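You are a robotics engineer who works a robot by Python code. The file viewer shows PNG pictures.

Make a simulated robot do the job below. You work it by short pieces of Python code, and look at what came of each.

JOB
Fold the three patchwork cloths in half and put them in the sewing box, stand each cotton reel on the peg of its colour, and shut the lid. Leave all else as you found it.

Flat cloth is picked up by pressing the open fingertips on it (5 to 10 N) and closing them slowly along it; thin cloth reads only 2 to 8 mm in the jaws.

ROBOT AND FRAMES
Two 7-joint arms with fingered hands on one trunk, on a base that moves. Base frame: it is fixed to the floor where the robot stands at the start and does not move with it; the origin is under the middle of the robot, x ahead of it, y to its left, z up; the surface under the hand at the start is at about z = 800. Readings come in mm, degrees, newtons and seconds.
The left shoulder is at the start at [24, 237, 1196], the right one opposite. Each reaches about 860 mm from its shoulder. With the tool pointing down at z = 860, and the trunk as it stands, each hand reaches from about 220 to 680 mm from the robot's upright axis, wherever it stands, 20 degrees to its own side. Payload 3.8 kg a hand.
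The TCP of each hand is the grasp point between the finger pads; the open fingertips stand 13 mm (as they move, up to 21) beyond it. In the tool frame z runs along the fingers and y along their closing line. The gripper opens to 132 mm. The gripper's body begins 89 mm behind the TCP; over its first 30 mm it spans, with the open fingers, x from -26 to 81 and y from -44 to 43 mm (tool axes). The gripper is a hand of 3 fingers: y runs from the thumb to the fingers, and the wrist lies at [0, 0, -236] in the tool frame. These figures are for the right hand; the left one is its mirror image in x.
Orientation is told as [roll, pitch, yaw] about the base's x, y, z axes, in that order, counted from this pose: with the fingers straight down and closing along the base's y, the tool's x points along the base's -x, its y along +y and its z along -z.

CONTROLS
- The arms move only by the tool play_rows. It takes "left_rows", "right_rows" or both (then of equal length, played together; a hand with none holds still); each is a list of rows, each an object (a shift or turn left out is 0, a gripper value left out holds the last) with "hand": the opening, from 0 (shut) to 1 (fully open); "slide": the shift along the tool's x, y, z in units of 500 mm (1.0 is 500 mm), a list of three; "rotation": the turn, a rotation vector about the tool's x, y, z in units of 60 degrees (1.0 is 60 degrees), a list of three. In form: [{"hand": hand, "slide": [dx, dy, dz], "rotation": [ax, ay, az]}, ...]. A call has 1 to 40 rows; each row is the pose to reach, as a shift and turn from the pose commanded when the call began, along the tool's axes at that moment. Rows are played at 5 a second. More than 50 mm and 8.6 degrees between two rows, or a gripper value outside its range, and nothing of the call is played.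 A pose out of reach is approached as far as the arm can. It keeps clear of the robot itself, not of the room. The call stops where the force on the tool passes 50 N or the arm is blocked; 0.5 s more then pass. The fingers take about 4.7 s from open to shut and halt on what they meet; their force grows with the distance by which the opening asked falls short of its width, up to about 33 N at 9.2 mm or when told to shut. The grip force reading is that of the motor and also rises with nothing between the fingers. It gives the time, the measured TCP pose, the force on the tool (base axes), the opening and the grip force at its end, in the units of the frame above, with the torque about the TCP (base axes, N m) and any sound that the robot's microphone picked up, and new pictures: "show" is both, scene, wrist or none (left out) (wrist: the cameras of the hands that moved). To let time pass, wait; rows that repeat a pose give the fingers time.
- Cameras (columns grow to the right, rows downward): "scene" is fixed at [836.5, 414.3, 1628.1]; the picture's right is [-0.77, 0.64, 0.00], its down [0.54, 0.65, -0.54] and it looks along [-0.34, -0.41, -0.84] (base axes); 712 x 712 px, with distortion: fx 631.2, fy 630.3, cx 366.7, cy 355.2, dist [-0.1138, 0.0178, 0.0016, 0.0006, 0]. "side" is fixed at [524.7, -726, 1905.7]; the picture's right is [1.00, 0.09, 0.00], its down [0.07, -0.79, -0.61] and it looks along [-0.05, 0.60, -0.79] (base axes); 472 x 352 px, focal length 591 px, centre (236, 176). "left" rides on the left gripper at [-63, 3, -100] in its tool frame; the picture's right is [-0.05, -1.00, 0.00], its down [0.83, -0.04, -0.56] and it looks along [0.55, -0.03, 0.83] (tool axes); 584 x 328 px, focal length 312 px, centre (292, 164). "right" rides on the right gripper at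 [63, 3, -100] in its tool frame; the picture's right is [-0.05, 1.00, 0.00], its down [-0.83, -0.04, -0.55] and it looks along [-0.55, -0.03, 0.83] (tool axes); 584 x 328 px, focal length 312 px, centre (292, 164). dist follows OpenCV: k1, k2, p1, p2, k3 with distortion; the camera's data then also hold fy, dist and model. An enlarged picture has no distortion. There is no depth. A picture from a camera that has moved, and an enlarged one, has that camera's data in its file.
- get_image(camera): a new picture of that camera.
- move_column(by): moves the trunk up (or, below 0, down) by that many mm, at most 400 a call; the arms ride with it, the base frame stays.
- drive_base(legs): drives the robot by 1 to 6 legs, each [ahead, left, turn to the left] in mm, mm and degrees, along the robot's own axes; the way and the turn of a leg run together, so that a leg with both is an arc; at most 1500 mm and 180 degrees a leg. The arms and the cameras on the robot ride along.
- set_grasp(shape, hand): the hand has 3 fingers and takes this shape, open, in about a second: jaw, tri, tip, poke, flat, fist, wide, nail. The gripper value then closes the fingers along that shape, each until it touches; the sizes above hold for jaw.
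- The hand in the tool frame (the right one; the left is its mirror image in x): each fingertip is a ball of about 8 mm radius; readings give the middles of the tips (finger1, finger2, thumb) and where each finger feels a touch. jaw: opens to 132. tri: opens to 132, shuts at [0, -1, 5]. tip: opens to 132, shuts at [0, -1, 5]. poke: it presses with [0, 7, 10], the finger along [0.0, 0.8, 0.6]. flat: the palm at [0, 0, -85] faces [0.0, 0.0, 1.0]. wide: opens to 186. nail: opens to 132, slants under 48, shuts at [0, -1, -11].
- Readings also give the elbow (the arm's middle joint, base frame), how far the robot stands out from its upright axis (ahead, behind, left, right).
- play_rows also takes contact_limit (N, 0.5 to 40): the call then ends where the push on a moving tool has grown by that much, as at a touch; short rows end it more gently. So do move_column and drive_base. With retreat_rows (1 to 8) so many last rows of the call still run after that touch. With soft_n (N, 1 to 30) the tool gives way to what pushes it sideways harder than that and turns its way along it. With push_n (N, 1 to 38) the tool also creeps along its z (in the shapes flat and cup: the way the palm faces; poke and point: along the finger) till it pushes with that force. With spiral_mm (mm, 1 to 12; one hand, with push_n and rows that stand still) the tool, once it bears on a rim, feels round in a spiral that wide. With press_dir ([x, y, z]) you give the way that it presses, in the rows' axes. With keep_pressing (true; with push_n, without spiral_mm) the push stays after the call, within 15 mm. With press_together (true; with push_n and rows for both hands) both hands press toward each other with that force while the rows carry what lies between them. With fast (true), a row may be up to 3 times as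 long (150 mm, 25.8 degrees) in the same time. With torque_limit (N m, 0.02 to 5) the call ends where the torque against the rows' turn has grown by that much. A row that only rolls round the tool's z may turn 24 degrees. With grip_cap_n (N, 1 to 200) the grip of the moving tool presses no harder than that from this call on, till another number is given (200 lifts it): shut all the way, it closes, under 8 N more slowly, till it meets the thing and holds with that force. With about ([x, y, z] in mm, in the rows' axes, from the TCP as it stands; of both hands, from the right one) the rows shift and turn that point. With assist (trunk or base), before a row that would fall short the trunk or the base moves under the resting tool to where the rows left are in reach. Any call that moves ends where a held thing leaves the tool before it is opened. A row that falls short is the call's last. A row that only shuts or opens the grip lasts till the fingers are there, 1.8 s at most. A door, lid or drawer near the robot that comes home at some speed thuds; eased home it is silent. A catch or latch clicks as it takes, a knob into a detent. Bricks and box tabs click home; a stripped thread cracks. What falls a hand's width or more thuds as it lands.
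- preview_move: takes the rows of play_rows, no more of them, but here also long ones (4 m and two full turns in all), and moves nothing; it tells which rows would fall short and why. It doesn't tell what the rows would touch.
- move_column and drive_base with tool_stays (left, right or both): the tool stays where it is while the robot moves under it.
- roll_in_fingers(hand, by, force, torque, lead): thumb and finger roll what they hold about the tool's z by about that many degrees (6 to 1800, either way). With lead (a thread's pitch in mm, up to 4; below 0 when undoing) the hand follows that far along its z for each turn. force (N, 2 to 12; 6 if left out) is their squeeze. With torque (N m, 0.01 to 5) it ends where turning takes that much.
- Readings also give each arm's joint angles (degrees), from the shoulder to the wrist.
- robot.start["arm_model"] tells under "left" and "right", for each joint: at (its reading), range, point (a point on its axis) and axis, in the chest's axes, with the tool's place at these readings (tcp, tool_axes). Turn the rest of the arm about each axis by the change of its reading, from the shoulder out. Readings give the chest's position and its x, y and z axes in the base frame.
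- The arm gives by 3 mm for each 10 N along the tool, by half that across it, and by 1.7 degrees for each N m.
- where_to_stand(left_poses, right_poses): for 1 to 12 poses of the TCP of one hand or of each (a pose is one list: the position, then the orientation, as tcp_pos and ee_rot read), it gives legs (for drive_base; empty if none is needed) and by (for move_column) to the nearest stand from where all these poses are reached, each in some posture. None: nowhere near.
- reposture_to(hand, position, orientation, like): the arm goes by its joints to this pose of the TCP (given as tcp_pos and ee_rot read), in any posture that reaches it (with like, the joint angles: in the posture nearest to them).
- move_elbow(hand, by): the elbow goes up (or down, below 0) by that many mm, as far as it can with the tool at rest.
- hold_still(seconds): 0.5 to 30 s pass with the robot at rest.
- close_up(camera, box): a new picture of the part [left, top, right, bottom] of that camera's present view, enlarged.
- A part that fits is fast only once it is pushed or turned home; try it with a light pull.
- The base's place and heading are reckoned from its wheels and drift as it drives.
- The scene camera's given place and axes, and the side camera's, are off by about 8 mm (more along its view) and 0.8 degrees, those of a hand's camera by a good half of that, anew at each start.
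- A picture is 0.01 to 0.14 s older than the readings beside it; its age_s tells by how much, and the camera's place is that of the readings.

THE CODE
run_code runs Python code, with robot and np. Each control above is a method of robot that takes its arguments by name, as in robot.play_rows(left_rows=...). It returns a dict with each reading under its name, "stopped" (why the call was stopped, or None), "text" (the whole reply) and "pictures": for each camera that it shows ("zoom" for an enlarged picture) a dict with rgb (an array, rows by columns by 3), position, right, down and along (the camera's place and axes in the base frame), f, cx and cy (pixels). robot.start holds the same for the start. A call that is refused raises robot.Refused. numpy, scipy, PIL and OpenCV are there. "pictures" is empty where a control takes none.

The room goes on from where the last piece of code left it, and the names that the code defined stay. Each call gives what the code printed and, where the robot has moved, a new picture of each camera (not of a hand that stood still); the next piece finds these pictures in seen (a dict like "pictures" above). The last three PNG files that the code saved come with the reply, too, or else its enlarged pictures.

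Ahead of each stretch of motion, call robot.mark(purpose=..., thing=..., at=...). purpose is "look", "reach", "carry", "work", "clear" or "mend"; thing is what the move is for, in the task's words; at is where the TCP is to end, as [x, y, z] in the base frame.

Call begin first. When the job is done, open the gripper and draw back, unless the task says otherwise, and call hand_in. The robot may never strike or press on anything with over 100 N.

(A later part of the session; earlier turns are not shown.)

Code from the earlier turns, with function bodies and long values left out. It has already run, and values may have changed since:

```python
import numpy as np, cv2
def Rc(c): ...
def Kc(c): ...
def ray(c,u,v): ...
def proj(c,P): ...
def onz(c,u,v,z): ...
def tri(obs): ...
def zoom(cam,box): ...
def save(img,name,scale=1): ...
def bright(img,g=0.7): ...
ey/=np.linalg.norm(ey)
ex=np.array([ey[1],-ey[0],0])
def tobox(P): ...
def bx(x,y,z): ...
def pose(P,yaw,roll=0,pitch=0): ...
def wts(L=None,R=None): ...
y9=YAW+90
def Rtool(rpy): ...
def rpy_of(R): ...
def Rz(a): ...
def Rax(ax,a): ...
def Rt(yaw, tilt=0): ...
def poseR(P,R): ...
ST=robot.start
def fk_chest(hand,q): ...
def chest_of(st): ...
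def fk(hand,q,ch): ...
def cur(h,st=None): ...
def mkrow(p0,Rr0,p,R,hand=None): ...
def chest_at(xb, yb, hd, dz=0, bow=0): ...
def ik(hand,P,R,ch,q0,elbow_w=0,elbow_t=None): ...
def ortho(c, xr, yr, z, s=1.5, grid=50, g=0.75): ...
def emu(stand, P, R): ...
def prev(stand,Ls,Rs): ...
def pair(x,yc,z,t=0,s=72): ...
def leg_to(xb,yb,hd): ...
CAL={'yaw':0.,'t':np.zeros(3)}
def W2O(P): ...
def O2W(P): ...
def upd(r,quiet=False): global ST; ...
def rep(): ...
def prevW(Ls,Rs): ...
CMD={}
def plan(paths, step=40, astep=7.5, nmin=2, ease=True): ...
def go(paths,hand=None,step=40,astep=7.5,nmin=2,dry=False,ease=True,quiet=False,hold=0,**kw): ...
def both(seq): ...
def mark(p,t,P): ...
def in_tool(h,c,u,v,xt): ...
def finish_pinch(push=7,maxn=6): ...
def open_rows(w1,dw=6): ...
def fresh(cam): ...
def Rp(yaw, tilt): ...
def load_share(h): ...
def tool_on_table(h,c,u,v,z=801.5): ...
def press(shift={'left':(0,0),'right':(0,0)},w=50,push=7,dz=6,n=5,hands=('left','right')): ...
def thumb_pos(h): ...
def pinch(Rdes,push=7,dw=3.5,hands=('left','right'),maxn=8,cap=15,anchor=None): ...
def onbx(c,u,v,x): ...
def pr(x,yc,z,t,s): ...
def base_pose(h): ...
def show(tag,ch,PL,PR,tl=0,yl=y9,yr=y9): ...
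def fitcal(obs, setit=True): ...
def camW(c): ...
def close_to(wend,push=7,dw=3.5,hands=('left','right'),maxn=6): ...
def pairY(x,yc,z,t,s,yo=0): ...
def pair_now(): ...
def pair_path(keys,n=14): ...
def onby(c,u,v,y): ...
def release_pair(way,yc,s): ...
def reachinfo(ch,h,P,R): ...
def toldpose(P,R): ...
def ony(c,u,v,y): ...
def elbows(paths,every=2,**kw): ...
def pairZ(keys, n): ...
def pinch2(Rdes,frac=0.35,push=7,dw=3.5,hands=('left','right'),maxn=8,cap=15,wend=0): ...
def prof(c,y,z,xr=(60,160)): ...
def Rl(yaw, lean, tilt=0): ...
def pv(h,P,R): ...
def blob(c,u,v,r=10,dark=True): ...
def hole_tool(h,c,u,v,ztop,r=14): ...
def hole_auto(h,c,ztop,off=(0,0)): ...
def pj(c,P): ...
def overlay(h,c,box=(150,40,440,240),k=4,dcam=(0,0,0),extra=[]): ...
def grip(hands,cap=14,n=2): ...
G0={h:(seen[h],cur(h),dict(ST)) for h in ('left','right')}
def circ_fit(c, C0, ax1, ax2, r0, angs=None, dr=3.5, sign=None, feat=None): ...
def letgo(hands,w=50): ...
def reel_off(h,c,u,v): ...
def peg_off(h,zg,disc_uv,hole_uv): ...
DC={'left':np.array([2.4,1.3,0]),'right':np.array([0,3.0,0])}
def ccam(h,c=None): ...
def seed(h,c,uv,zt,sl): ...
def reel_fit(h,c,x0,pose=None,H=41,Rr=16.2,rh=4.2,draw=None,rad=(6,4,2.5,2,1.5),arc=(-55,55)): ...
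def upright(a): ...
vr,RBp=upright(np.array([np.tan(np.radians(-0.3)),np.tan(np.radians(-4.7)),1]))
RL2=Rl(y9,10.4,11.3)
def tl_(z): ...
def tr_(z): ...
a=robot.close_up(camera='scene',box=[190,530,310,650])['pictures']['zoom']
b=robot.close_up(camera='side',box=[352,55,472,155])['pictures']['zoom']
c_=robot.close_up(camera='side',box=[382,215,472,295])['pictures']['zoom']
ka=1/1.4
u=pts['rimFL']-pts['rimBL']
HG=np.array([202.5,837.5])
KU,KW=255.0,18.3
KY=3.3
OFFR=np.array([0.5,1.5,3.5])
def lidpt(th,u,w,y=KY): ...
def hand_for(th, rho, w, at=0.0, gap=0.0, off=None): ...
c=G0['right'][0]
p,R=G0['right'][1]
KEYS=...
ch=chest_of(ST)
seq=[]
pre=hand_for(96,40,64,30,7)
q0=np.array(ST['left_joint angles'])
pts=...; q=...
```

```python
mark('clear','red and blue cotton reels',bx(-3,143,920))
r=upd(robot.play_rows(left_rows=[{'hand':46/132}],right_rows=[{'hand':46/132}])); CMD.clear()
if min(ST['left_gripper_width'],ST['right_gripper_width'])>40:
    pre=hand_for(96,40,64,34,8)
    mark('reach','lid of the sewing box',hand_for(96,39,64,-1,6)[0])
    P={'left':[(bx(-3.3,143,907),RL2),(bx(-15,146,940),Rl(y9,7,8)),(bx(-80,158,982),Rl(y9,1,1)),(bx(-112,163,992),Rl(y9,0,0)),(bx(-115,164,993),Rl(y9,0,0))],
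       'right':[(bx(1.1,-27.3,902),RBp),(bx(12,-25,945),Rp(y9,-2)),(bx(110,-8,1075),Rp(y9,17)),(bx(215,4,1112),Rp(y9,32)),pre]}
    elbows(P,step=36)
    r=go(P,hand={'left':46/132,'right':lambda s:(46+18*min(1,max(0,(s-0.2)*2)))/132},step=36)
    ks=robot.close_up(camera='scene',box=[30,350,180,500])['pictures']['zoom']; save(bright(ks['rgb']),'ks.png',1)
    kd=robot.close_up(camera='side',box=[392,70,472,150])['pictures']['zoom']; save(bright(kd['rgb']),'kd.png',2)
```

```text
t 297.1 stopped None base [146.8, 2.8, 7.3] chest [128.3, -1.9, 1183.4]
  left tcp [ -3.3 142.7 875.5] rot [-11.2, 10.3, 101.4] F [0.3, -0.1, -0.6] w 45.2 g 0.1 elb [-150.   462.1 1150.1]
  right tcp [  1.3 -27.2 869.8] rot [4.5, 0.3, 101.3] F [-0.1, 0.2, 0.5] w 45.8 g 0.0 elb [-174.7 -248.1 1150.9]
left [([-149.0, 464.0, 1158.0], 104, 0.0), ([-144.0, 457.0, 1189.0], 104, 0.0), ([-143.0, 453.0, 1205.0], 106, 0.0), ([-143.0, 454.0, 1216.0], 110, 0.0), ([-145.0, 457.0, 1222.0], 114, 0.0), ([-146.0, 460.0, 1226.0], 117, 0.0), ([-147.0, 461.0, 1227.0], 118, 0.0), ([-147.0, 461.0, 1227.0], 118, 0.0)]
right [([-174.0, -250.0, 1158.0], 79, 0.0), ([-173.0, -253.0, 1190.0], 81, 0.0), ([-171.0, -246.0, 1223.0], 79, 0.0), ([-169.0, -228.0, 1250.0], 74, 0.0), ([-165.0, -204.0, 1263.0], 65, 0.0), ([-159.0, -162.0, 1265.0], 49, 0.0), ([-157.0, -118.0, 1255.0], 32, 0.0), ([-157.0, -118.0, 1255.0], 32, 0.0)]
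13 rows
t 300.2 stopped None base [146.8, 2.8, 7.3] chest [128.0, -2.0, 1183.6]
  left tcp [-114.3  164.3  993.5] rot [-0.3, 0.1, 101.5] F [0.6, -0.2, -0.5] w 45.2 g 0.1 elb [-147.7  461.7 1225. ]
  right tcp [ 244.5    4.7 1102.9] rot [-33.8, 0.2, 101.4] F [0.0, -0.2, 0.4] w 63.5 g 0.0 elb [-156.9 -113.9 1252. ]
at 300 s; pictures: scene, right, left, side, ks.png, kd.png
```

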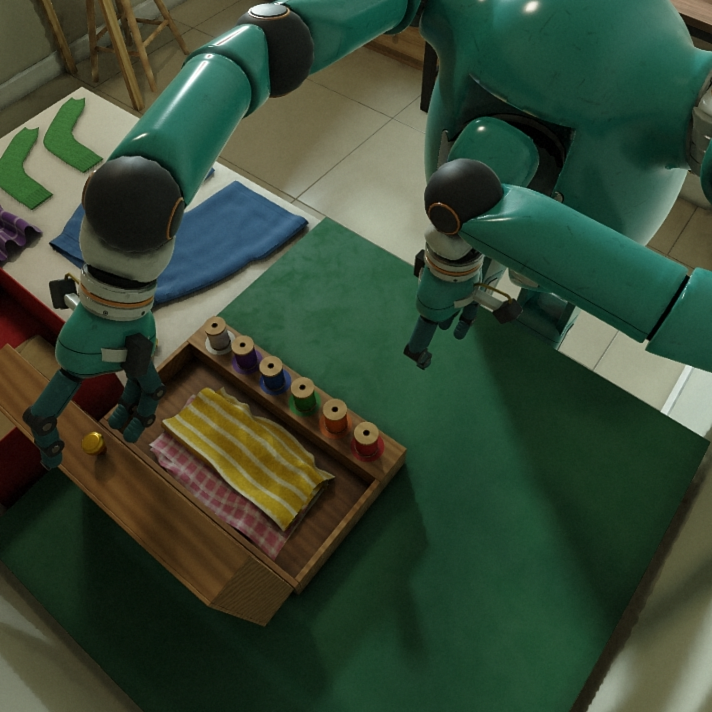

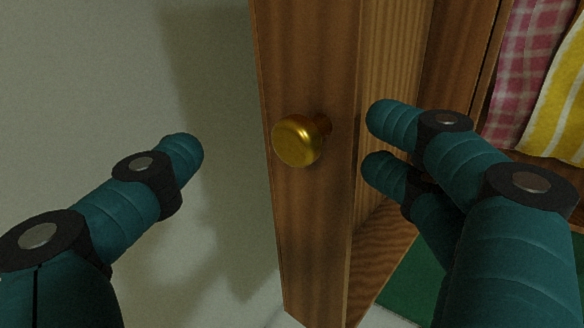

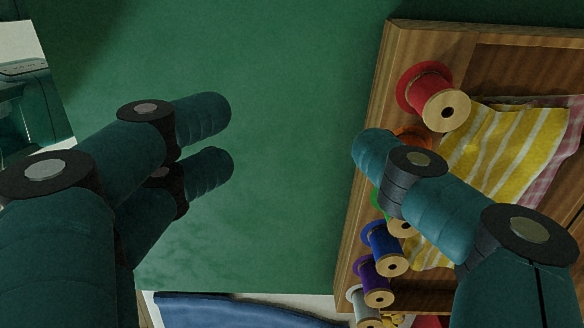

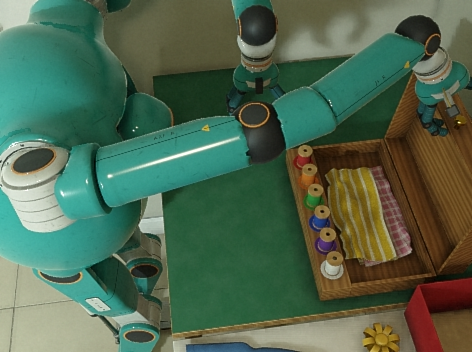

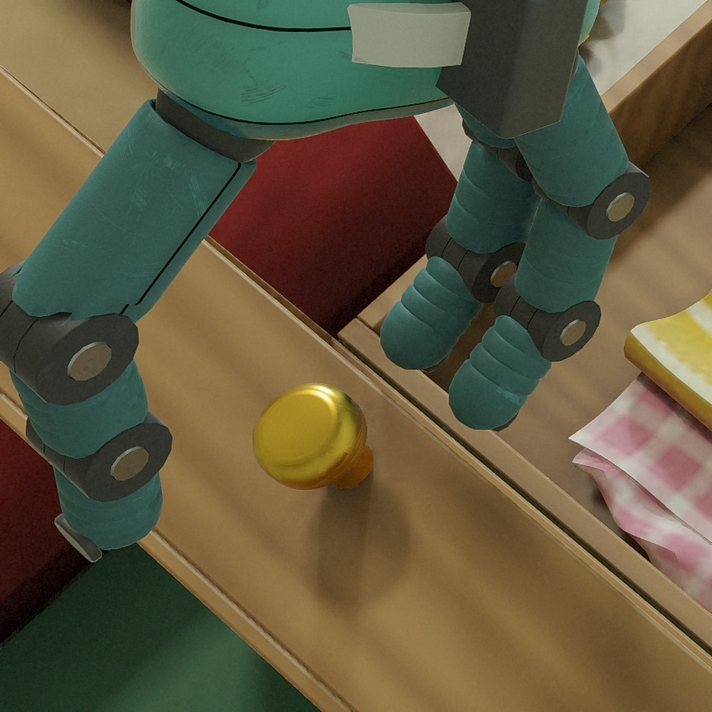

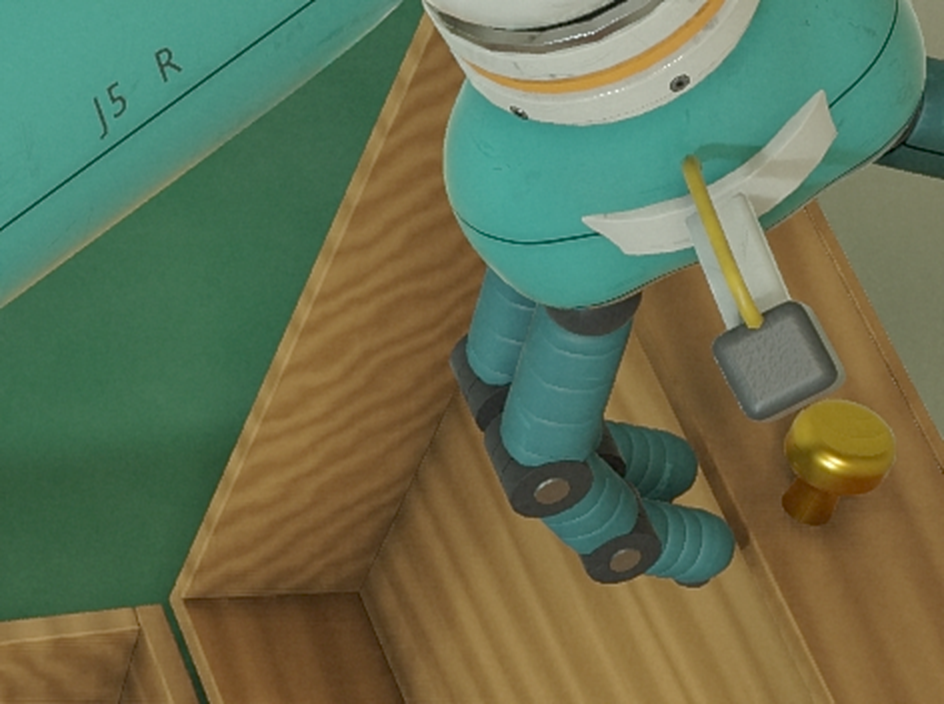

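```python
p,R=cur('right'); tips=ST['right_fingertips']; print(tips)
for nm,obs,t in (('outer',[(ks,414,336),(kd,700/2,549/2)],(12,40,5)),('inner',[(ks,484,394),(kd,664/2,464/2)],(-12,40,5))):
    P_,e=tri(obs); T=tobox(O2W(p+R@np.array(t))); print(nm,np.round(tobox(P_),1),e,'told',np.round(T,1),'told-W',np.round(T-tobox(P_),1))
P_,e=tri([(ks,310,436),(kd,840/2,448/2)]); print('knob',np.round(tobox(P_),1),e)
c=camW(ccam('right')); 
for y in (2,4.8,8): print('wrist knob at y',y,np.round(onby(c,297,141,y),1),'dia',round(np.linalg.norm(bx(*onby(c,297,141,y))-c['position'])*51/312,1))
zr=robot.close_up(camera='right',box=[240,90,360,190])['pictures']['zoom']; save(bright(zr['rgb']),'zr.png',1.5)
z6=robot.close_up(camera='scene',box=[190,300,400,480])['pictures']['zoom']; save(bright(z6['rgb']),'z6.png',1.3)
for nm,y in (('white',-141),('purple',-85),('blue',-28.6),('green',27.7),('orange',83.9),('red',140)):
    C,r_,e,n=circ_fit(z6,bx(-1.7,y,878.5),ex,ey,16.1,dr=2.5); print(nm,np.round(tobox(C),1),r_,e)
```

```text
[[11.8, 39.9, 4.7], [-11.9, 40.0, 4.8], [0.0, -41.0, 3.7]]
outer [ 216.    -8.  1074.1] [0.7, 0.7] told [ 214.    -7.3 1076.5] told-W [-2.   0.6  2.5]
inner [ 216.1   15.8 1075.1] [0.6, 0.6] told [ 214.1   16.6 1076.5] told-W [-2.1  0.9  1.4]
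knob [ 246.6    3.1 1089.3] [0.7, 0.7]
wrist knob at y 2 [ 243.2    2.  1094. ] dia 20.1
wrist knob at y 4.8 [ 246.     4.8 1089.9] dia 21.1
wrist knob at y 8 [ 249.2    8.  1085.2] dia 22.1
white [  -2.5 -143.1  878.5] 16.2 0.1
purple [ -2.8 -86.4 878.5] 16.21 0.09
blue [ -1.5 -30.3 878.5] 16.23 0.09
green [ -2.4  27.4 878.5] 16.17 0.09
orange [ -3.1  84.1 878.5] 16.17 0.09
red [ -1.3 138.6 878.5] 16.18 0.01
at 300 s; pictures: zr.png, z6.png
```

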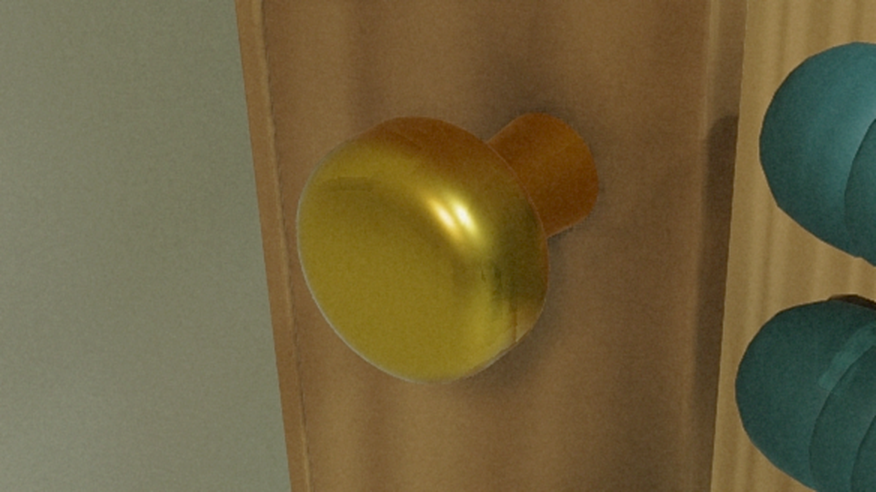

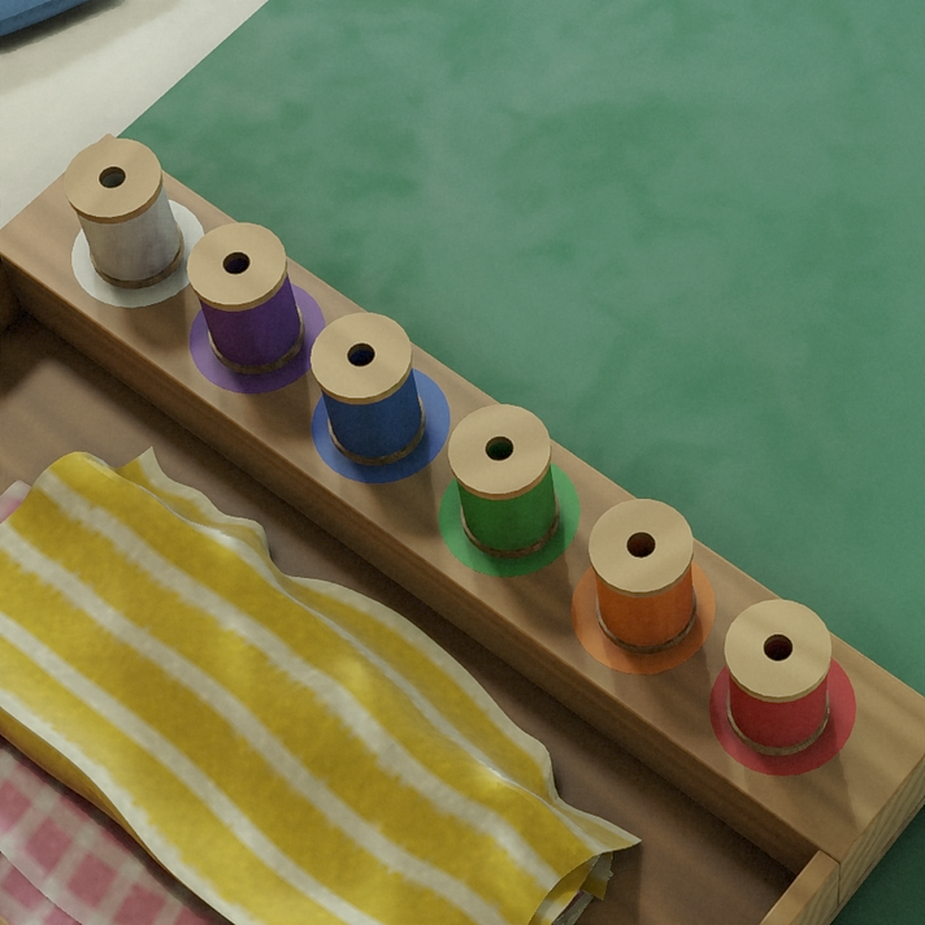

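```python
OFFR=np.array([-2.0,0.8,2.0]); KY=3.1; RK=18.7
def hand_for(th,rho,w,at=0.0,gap=0.0,off=None):
    R=Rp(y9,90-th+rho); T=lidpt(th,KU+at,KW+RK+gap,KY)+(OFFR if off is None else off)
    return bx(*T)-R@np.array([0,-(w/2+8.5),4.0]),R
def lid_rows(K,dry=False,**kw):
    p0,Rr0=base_pose('right'); rows=[]; cl=[]
    for k in K:
        P_,R_=hand_for(*k); rows.append(mkrow(p0,Rr0,W2O(P_),Rz(CAL['yaw'])@R_,k[2]/132))
        F=tobox(P_+R_@np.array([0,k[2]/2+8,5]))-OFFR; t=np.radians(k[0]); d=F[[0,2]]-HG; u_=d@[-np.cos(t),np.sin(t)]; w_=d@[np.sin(t),np.cos(t)]
        cl.append(round(float(np.hypot(max(u_-237.7,0) if u_>231 else 231-u_,max(1.5-w_,0))-8),1))
    print('finger clearance',cl)
    t=robot.preview_move(right_rows=rows)['text']
    if dry or 'every row is in reach' not in t or min(cl)<3: print(t[:400]); return None
    r=upd(robot.play_rows(right_rows=rows,**kw)); CMD.clear()
    if not r['stopped']: CMD['right']=(W2O(P_),Rz(CAL['yaw'])@R_)
    return r
K1=[(96,40,64,26,8),(96,39.5,64,13,7),(96,39,64,3,6),(96,39,64,-1,3),(95.5,38,64,-1,0),(94.3,35.5,60,-1,0),(92.8,32,57,-1,0),(91,28,54,-1,0),(89,23.5,51,-0.5,0),(87,19.5,47,0,0),(85,16,43,0.3,0),(83.3,13,38,0.6,0),(81.7,10.3,33.5,0.8,0),(80.2,8,29,1,0),(78.8,6,25,1,0),(77.5,4.5,21.5,0.8,0),(76.5,3.5,21.5,0.5,0)]
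mark('work','lid of the sewing box',hand_for(0,-8,21,-3,0)[0])
r=lid_rows(K1,grip_cap_n=5)
```

```text
finger clearance [9.7, 16.2, 23.9, 28.8, 30.7, 26.4, 23.2, 20.5, 18.4, 16.0, 13.4, 10.0, 7.8, 6.5, 6.2, 6.3, 6.7]
t 304.0 stopped None base [146.8, 2.8, 7.3] chest [128.4, -1.9, 1183.4]
  left tcp [-114.3  164.3  993.2] rot [-0.2, 0.1, 101.5] F [0.4, -0.2, -0.4] w 45.2 g 0.0 elb [-146.9  461.6 1224.1]
  right tcp [ 157.7    3.5 1093.5] rot [-16.8, 0.1, 101.2] F [1.1, 0.6, 0.9] w 28.1 g 4.9 elb [-158.  -153.6 1260.8]
  >> right_touch: [-, -, [0.0, -13.4, 3.6]]
at 304 s; pictures: scene, right, side
```

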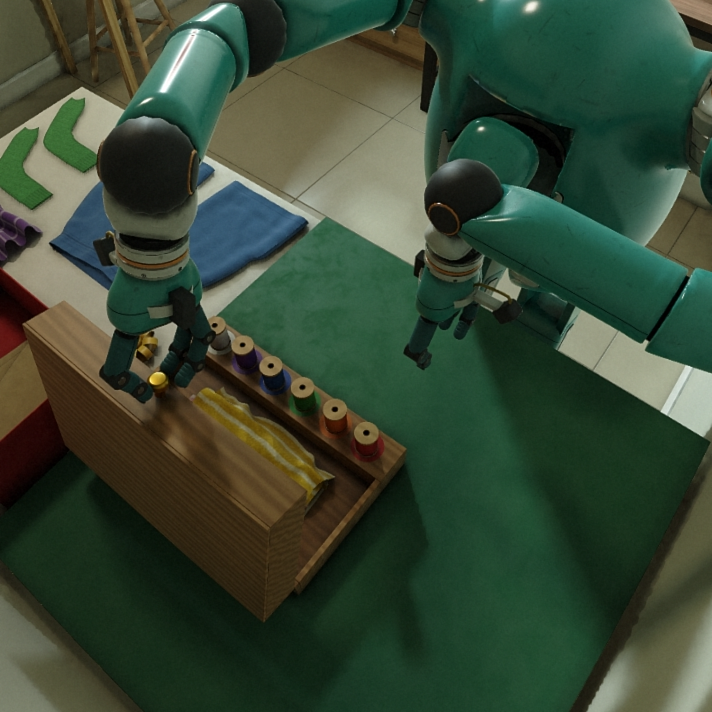

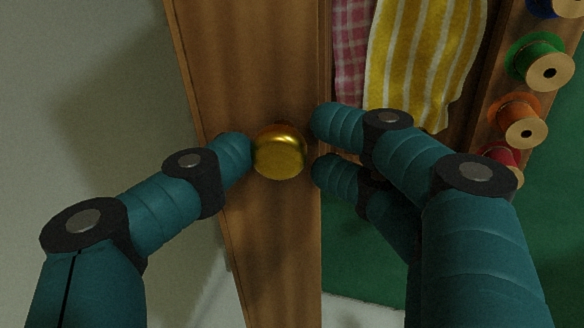

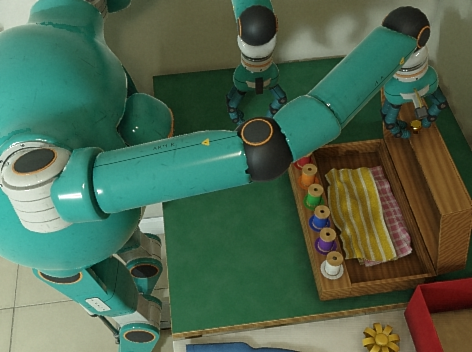

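```python
print(ST['right_fingertips'],ST['right_wrist_torque'])
def knob_in_tool(show=True):
    c=fresh('right'); p,R=cur('right'); cc=ccam('right',c)
    z=robot.close_up(camera='right',box=[210,85,370,215])['pictures']['zoom']
    if show: save(bright(z['rgb']),'zr.png',1.5)
    return z
zr=knob_in_tool()
ks=robot.close_up(camera='scene',box=[95,325,215,445])['pictures']['zoom']; save(bright(ks['rgb']),'ks.png',1)
kd=robot.close_up(camera='side',box=[375,95,455,155])['pictures']['zoom']; save(bright(kd['rgb']),'kd.png',2)
p,R=cur('right'); o,d=ray(ccam('right'),279,152); o=R.T@(o-p); d=R.T@d; print('knob in tool at x=0',np.round(o+d*(0-o[0])/d[0],1))
```

```text
[[12.4, 19.7, 4.4], [-11.9, 19.0, 4.6], [-0.3, -21.2, 2.7]] [-0.01, 0.02, -0.02]
knob in tool at x=0 [ 0.  -1.3  3.4]
at 304 s; pictures: zr.png, ks.png, kd.png
```

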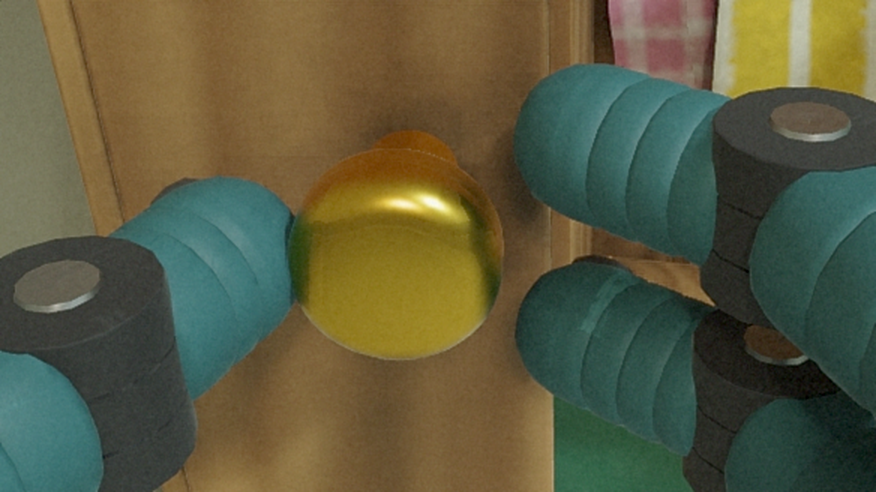

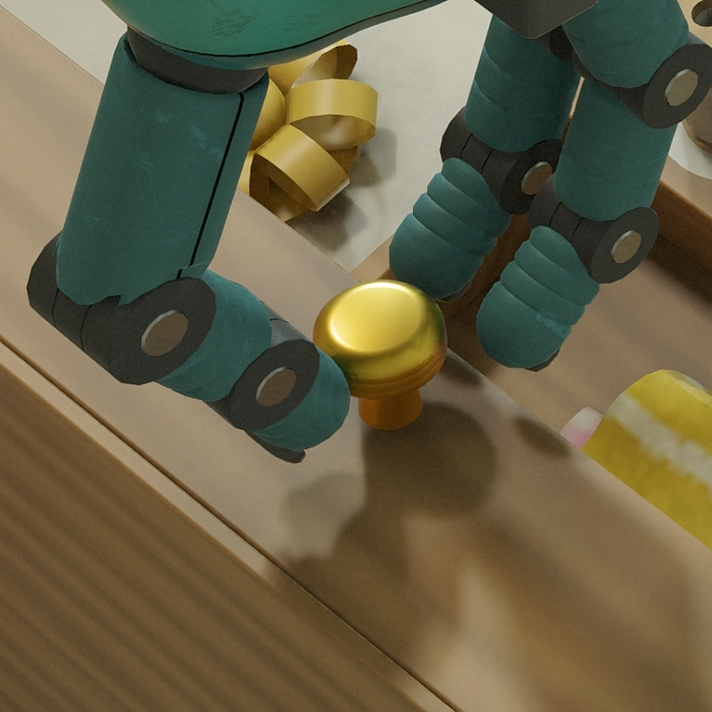

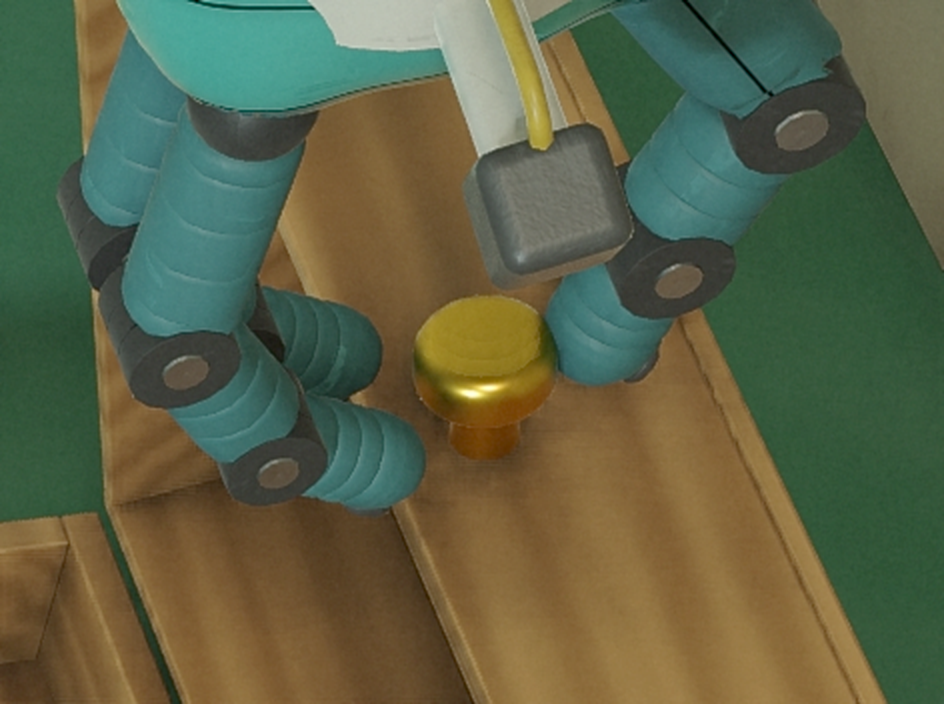

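```python
def arc(ths,w=21.5):
    return [(t,float(np.interp(t,[0,15,30,45,60,74,77],[-7,-7,-6,-4,-2,1,3.5])),w,float(np.interp(t,[0,30,60,76],[-2,-2,-1,0.5])),0) for t in ths]
r=lid_rows(arc([75,72.5,69.5,66,62,58,54,50,46,42,38,34,30,26.5,23.5,21.3,20]),grip_cap_n=5)
print(ST['right_fingertips'],ST['right_wrist_torque'])
zr=knob_in_tool()
ks=robot.close_up(camera='scene',box=[170,260,370,460])['pictures']['zoom']; save(bright(ks['rgb']),'ks.png',1)
kd=robot.close_up(camera='side',box=[240,150,360,240])['pictures']['zoom']; save(bright(kd['rgb']),'kd.png',2)
```

```text
finger clearance [7.7, 8.2, 8.4, 8.5, 8.7, 8.9, 9.1, 9.4, 9.6, 9.8, 10.0, 10.2, 10.4, 10.6, 10.7, 10.8, 10.9]
t 308.0 stopped None base [146.8, 2.8, 7.3] chest [128.1, -2.1, 1183.6]
  left tcp [-114.3  164.2  993.5] rot [-0.3, 0.1, 101.5] F [0.3, -0.1, -0.2] w 45.2 g 0.0 elb [-147.7  461.7 1224.2]
  right tcp [-36.9   3.4 945. ] rot [-63.1, 0.2, 101.6] F [0.2, -1.2, -0.8] w 22.0 g 0.0 elb [-189.9 -277.7 1136. ]
  >> right_touch: [[7.4, 13.4, 6.0], -, -]
[[11.6, 19.5, 4.8], [-13.2, 18.3, 4.8], [0.0, -20.6, 4.3]] [-0.05, 0.08, -0.03]
at 308 s; pictures: scene, right, side, zr.png, ks.png, kd.png
```

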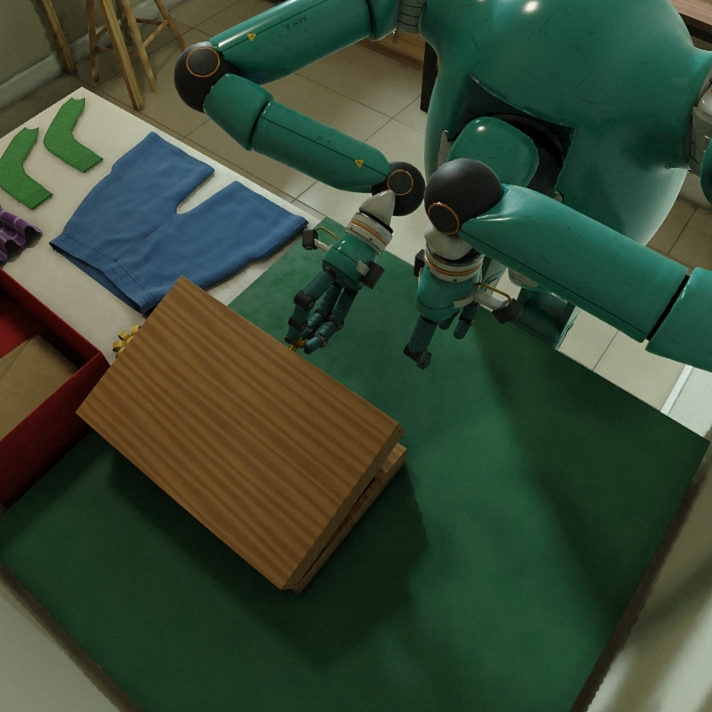

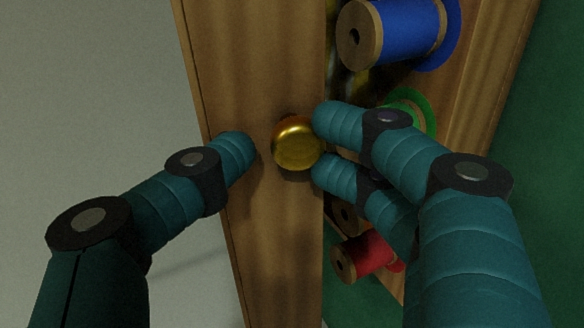

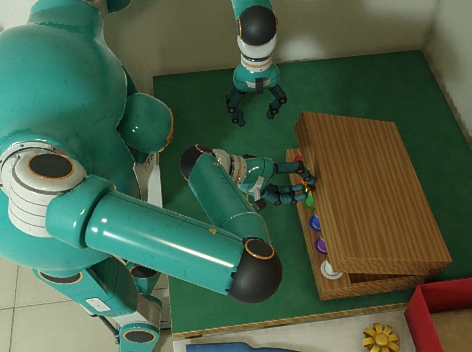

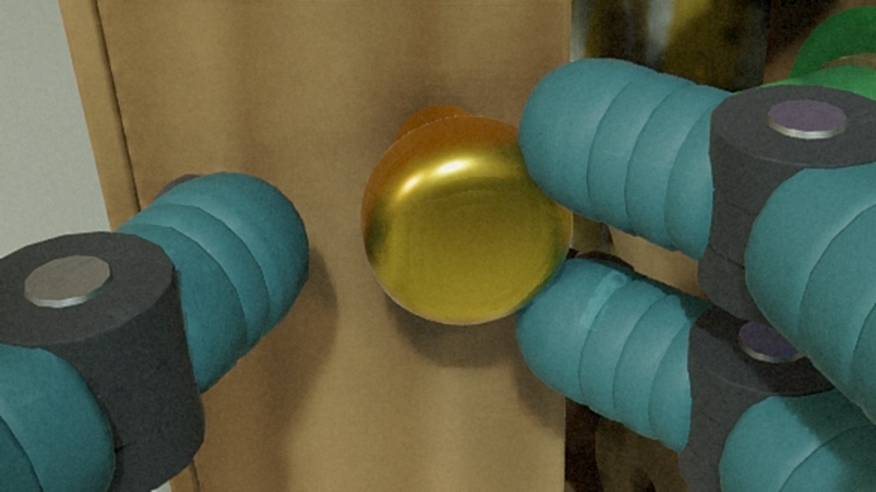

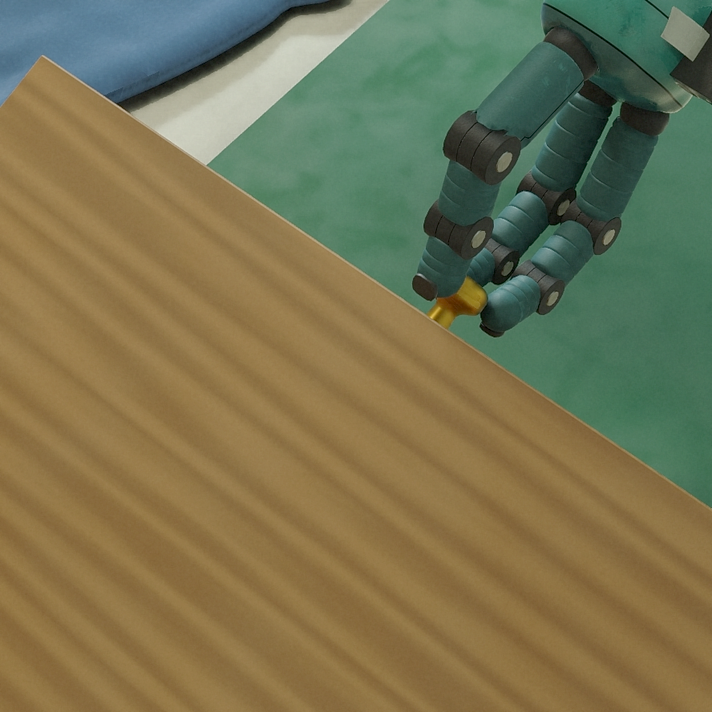

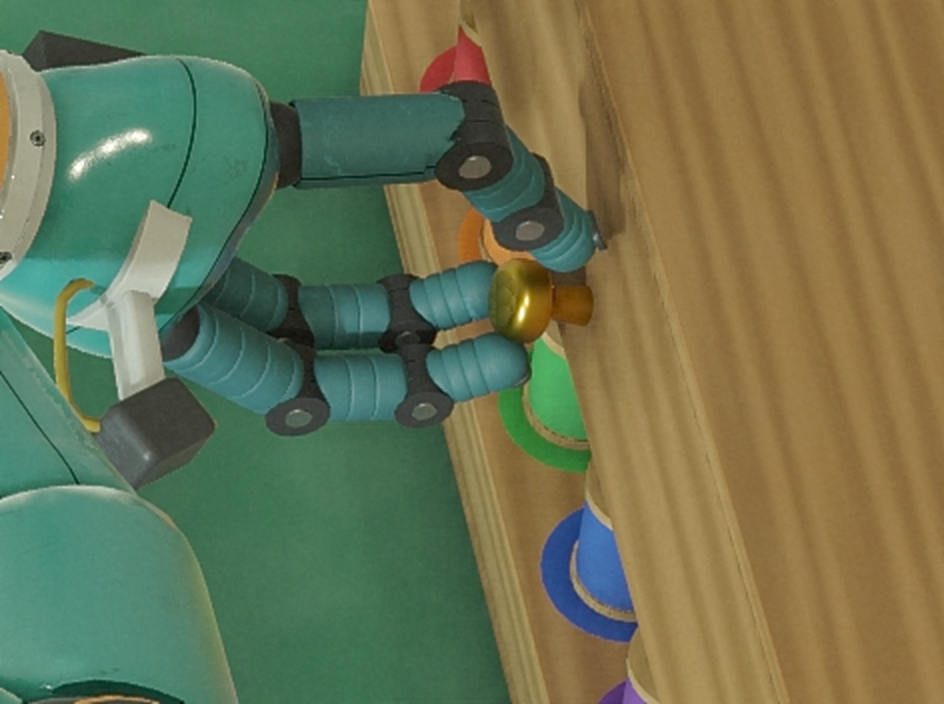

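```python
OFFR=np.array([-1.0,-0.9,2.0])
r=lid_rows(arc([18.5,16,13.2,10.5,8.2,6.4,5.2]),grip_cap_n=5)
if not r['stopped']:
    r=lid_rows(arc([4.2,3.3,2.6,2.0,1.5,1.0,0.6,0.2]),grip_cap_n=5,contact_limit=6)
print(ST['right_fingertips'],ST['right_wrist_torque'])
zr=knob_in_tool()
kd=robot.close_up(camera='side',box=[270,190,472,320])['pictures']['zoom']; save(bright(kd['rgb']),'kd.png',2)
ks=robot.close_up(camera='scene',box=[260,410,440,610])['pictures']['zoom']; save(bright(ks['rgb'],0.55),'ks.png',1.3)
```

```text
finger clearance [10.9, 11.0, 11.1, 11.1, 11.1, 11.1, 11.1]
t 309.8 stopped None base [146.8, 2.8, 7.3] chest [128.2, -2.1, 1183.6]
  left tcp [-114.2  164.1  993.4] rot [-0.3, 0.1, 101.5] F [0.4, -0.1, -0.2] w 45.2 g 0.1 elb [-147.7  461.7 1224.2]
  right tcp [-55.6   1.8 880.3] rot [-77.5, 0.2, 101.5] F [0.2, -1.3, -1.0] w 21.7 g 0.1 elb [-204.7 -254.5 1062. ]
  >> right_touch: [[7.3, 14.5, 5.3], [-6.0, 13.3, 6.8], -]
finger clearance [11.1, 11.1, 11.1, 11.1, 11.1, 11.1, 11.1, 11.1]
t 311.8 stopped None base [146.8, 2.8, 7.3] chest [127.9, -2.0, 1183.5]
  left tcp [-114.6  164.3  993. ] rot [-0.2, 0.1, 101.5] F [0.2, -0.1, -0.8] w 45.2 g 0.1 elb [-147.7  461.7 1224.2]
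  right tcp [-58.6   2.3 858.3] rot [-82.5, -0.1, 101.4] F [-0.4, -0.4, 2.4] w 22.8 g 0.0 elb [-224.  -254.2 1027. ]
  >> right_touch: [-, -, [0.1, -14.3, 7.6]]
[[11.6, 19.5, 4.8], [-13.2, 18.3, 4.8], [-0.3, -20.6, 4.0]] [-0.04, 0.05, 0.05]
at 312 s; pictures: scene, right, side, zr.png, kd.png, ks.png
```

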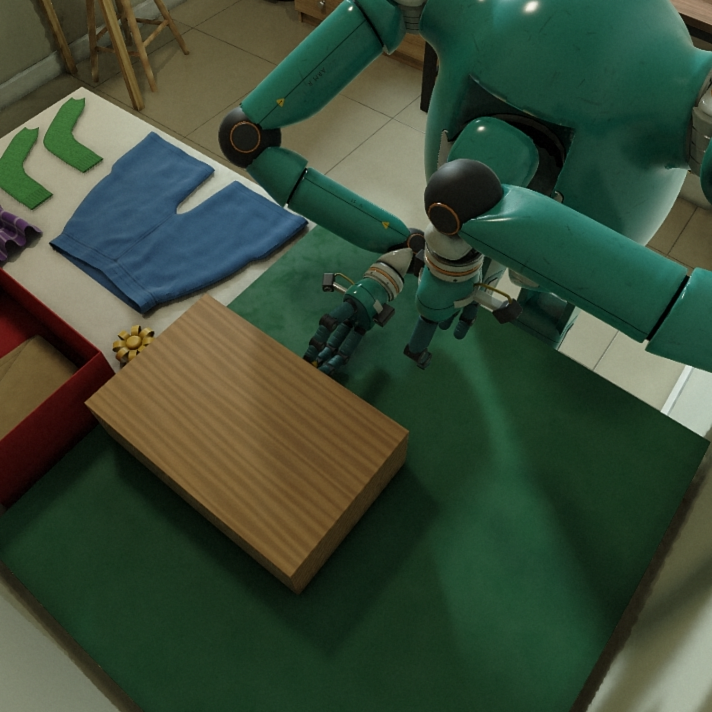

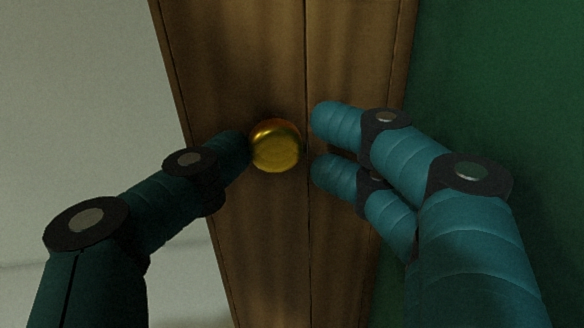

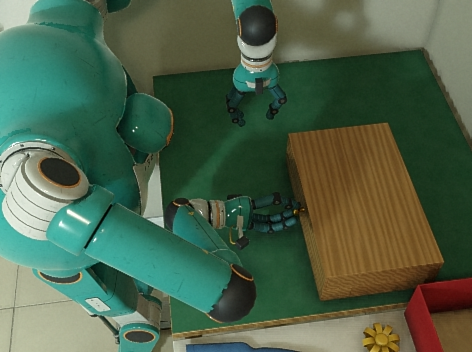

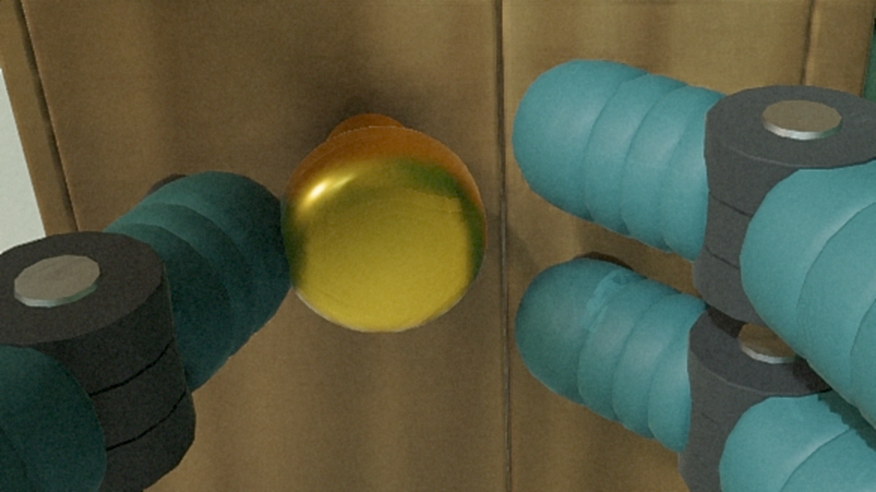

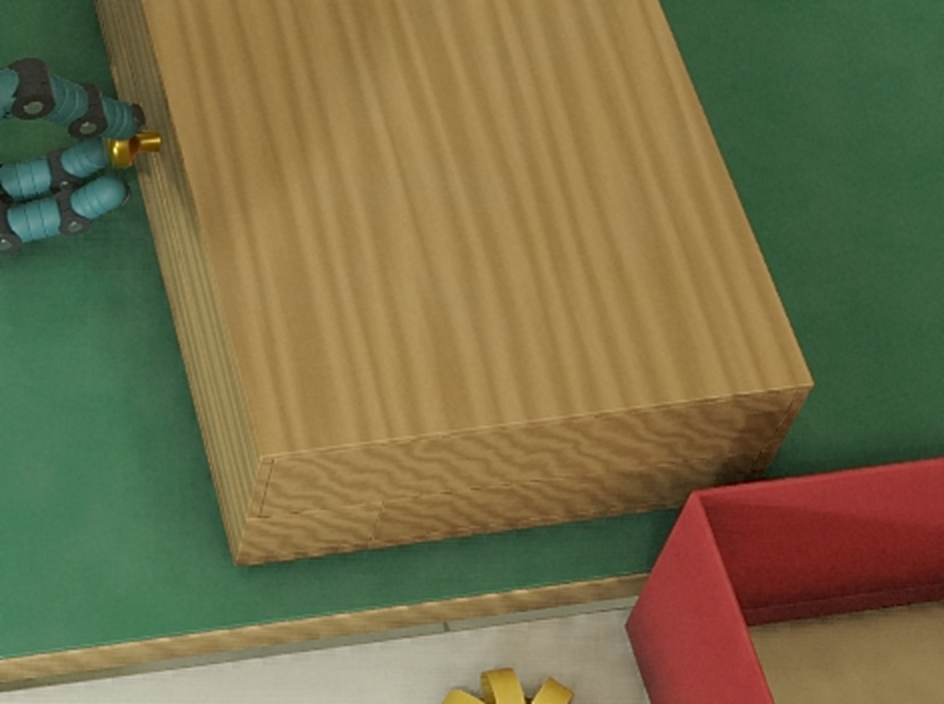

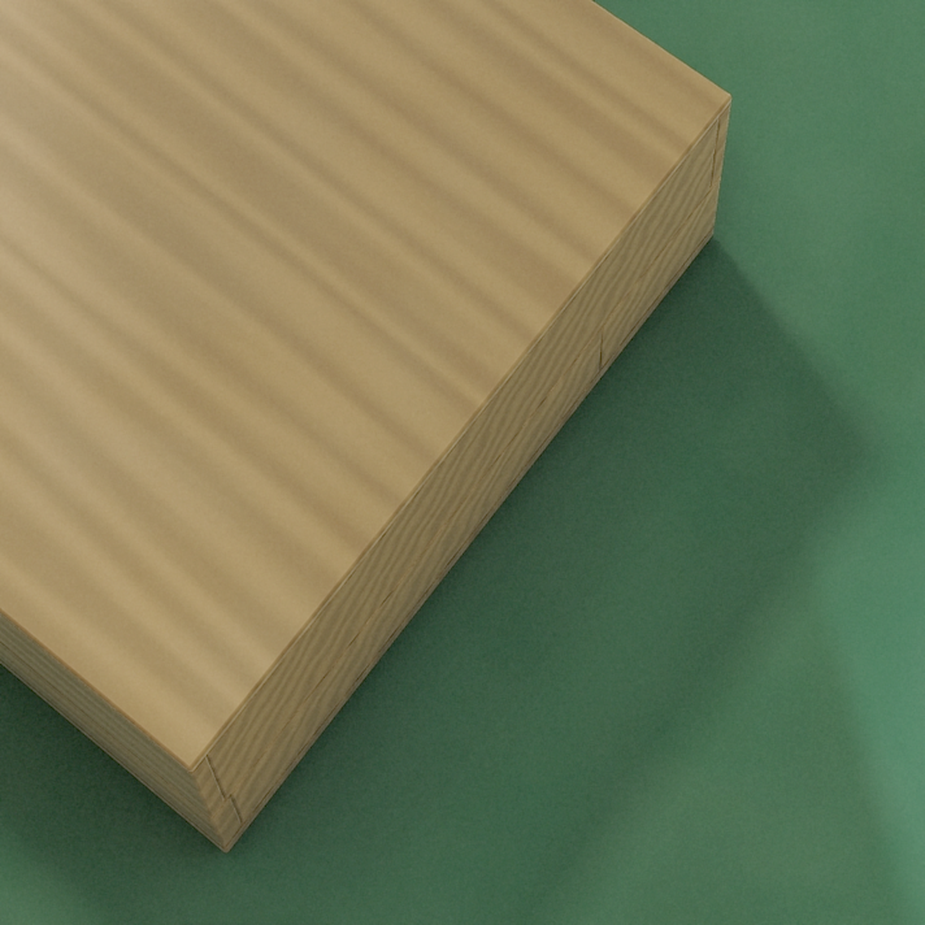

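```python
way=[(-58.8,2.3,861.5,82.5,28),(-68,2,863,82.5,33),(-84,1,868,82,38),(-97,-4,886,78,43),(-106,-14,915,71,48),(-112,-26,946,63,53),(-115,-35,968,57,58),(-116,-38,975,55,62)]
CMD.clear(); p0,Rr0=cur('right')
rows=[mkrow(p0,Rr0,W2O(bx(x,y,z)),Rz(CAL['yaw'])@Rp(y9,t),w/132) for x,y,z,t,w in way]
t=robot.preview_move(right_rows=rows)['text']; print(t[:200])
if 'every row is in reach' in t:
    mark('clear','lid of the sewing box',bx(-116,-38,975))
    r=upd(robot.play_rows(right_rows=rows))
    z=robot.close_up(camera='side',box=[260,100,472,330])['pictures']['zoom']; save(bright(z['rgb']),'kd.png',2)
```

```text
right hand would fall short: row 6, 7, 8 (row 6: joint 4 at its end (1 is at the shoulder); short by 10.0 mm and 2.0 degrees; the last pose is in reach with the trunk moved by -300.0 mm; with assist t
at 312 s; pictures: scene, side
```

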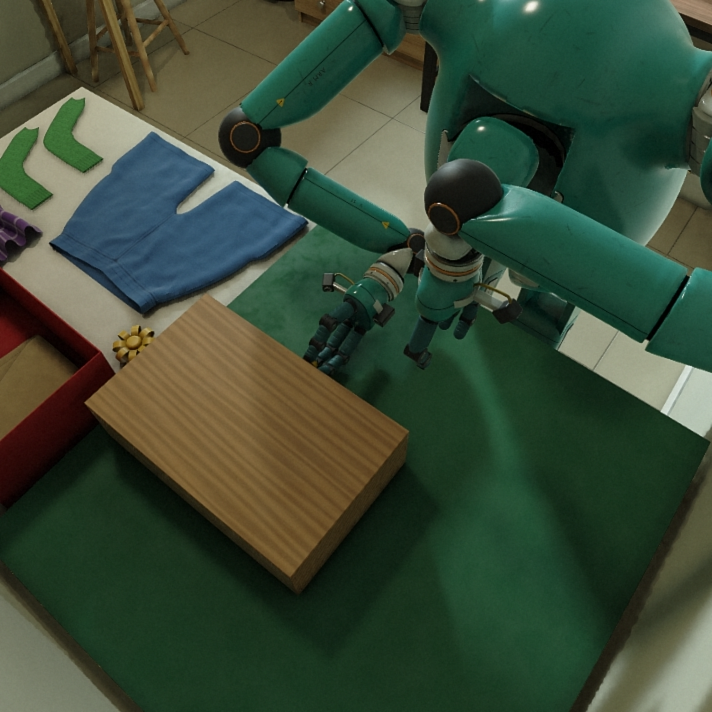

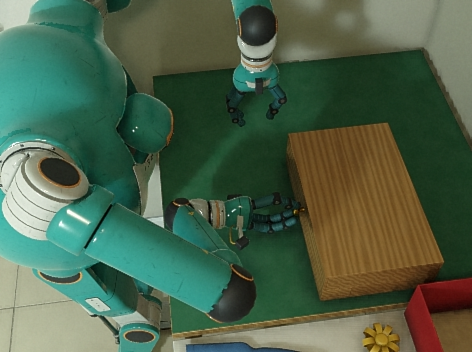

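```python
way=[(-58.8,2.3,861.5,82.5,28),(-68,2,863,82.5,33),(-83,2,868,80,38),(-94,1,880,73,43),(-100,-1,895,65,48),(-104,-4,911,57,53),(-107,-8,927,49,58),(-110,-12,943,41,63),(-112,-16,958,33,68),(-114,-20,971,25,73),(-115,-23,981,18,77),(-115,-24,985,15,80)]
CMD.clear(); p0,Rr0=cur('right')
rows=[mkrow(p0,Rr0,W2O(bx(x,y,z)),Rz(CAL['yaw'])@Rp(y9,t),w/132) for x,y,z,t,w in way]
t=robot.preview_move(right_rows=rows)['text']; print(t[:200])
if 'every row is in reach' in t:
    mark('clear','lid of the sewing box',bx(-115,-24,985))
    r=upd(robot.play_rows(right_rows=rows))
    z=robot.close_up(camera='side',box=[260,100,472,330])['pictures']['zoom']; save(bright(z['rgb']),'kd.png',2)
    s0=robot.start['pictures']['scene']['rgb']; s1=fresh('scene')['rgb']; save(np.hstack([s0,s1]),'cmp.png',1.2)
```

```text
every row is in reach
right fingertips at the last pose, as now bent (base frame): [[518.0, -63.0, 975.0], [514.0, -39.0, 975.0], [554.0, -43.0, 987.0]]
t 314.6 stopped None base [146.8, 2.8, 7.3] chest [128.4, -1.9, 1183.4]
  left tcp [-114.3  164.1  993.3] rot [-0.2, 0.1, 101.4] F [0.5, 0.0, -0.7] w 45.2 g 0.0 elb [-146.9  461.5 1224. ]
  right tcp [-114.7  -24.1  985.2] rot [-15.0, 0.3, 101.4] F [0.0, 0.1, 0.2] w 78.3 g 0.1 elb [-208.  -315.8 1159.9]
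at 315 s; pictures: scene, right, side, kd.png, cmp.png
```

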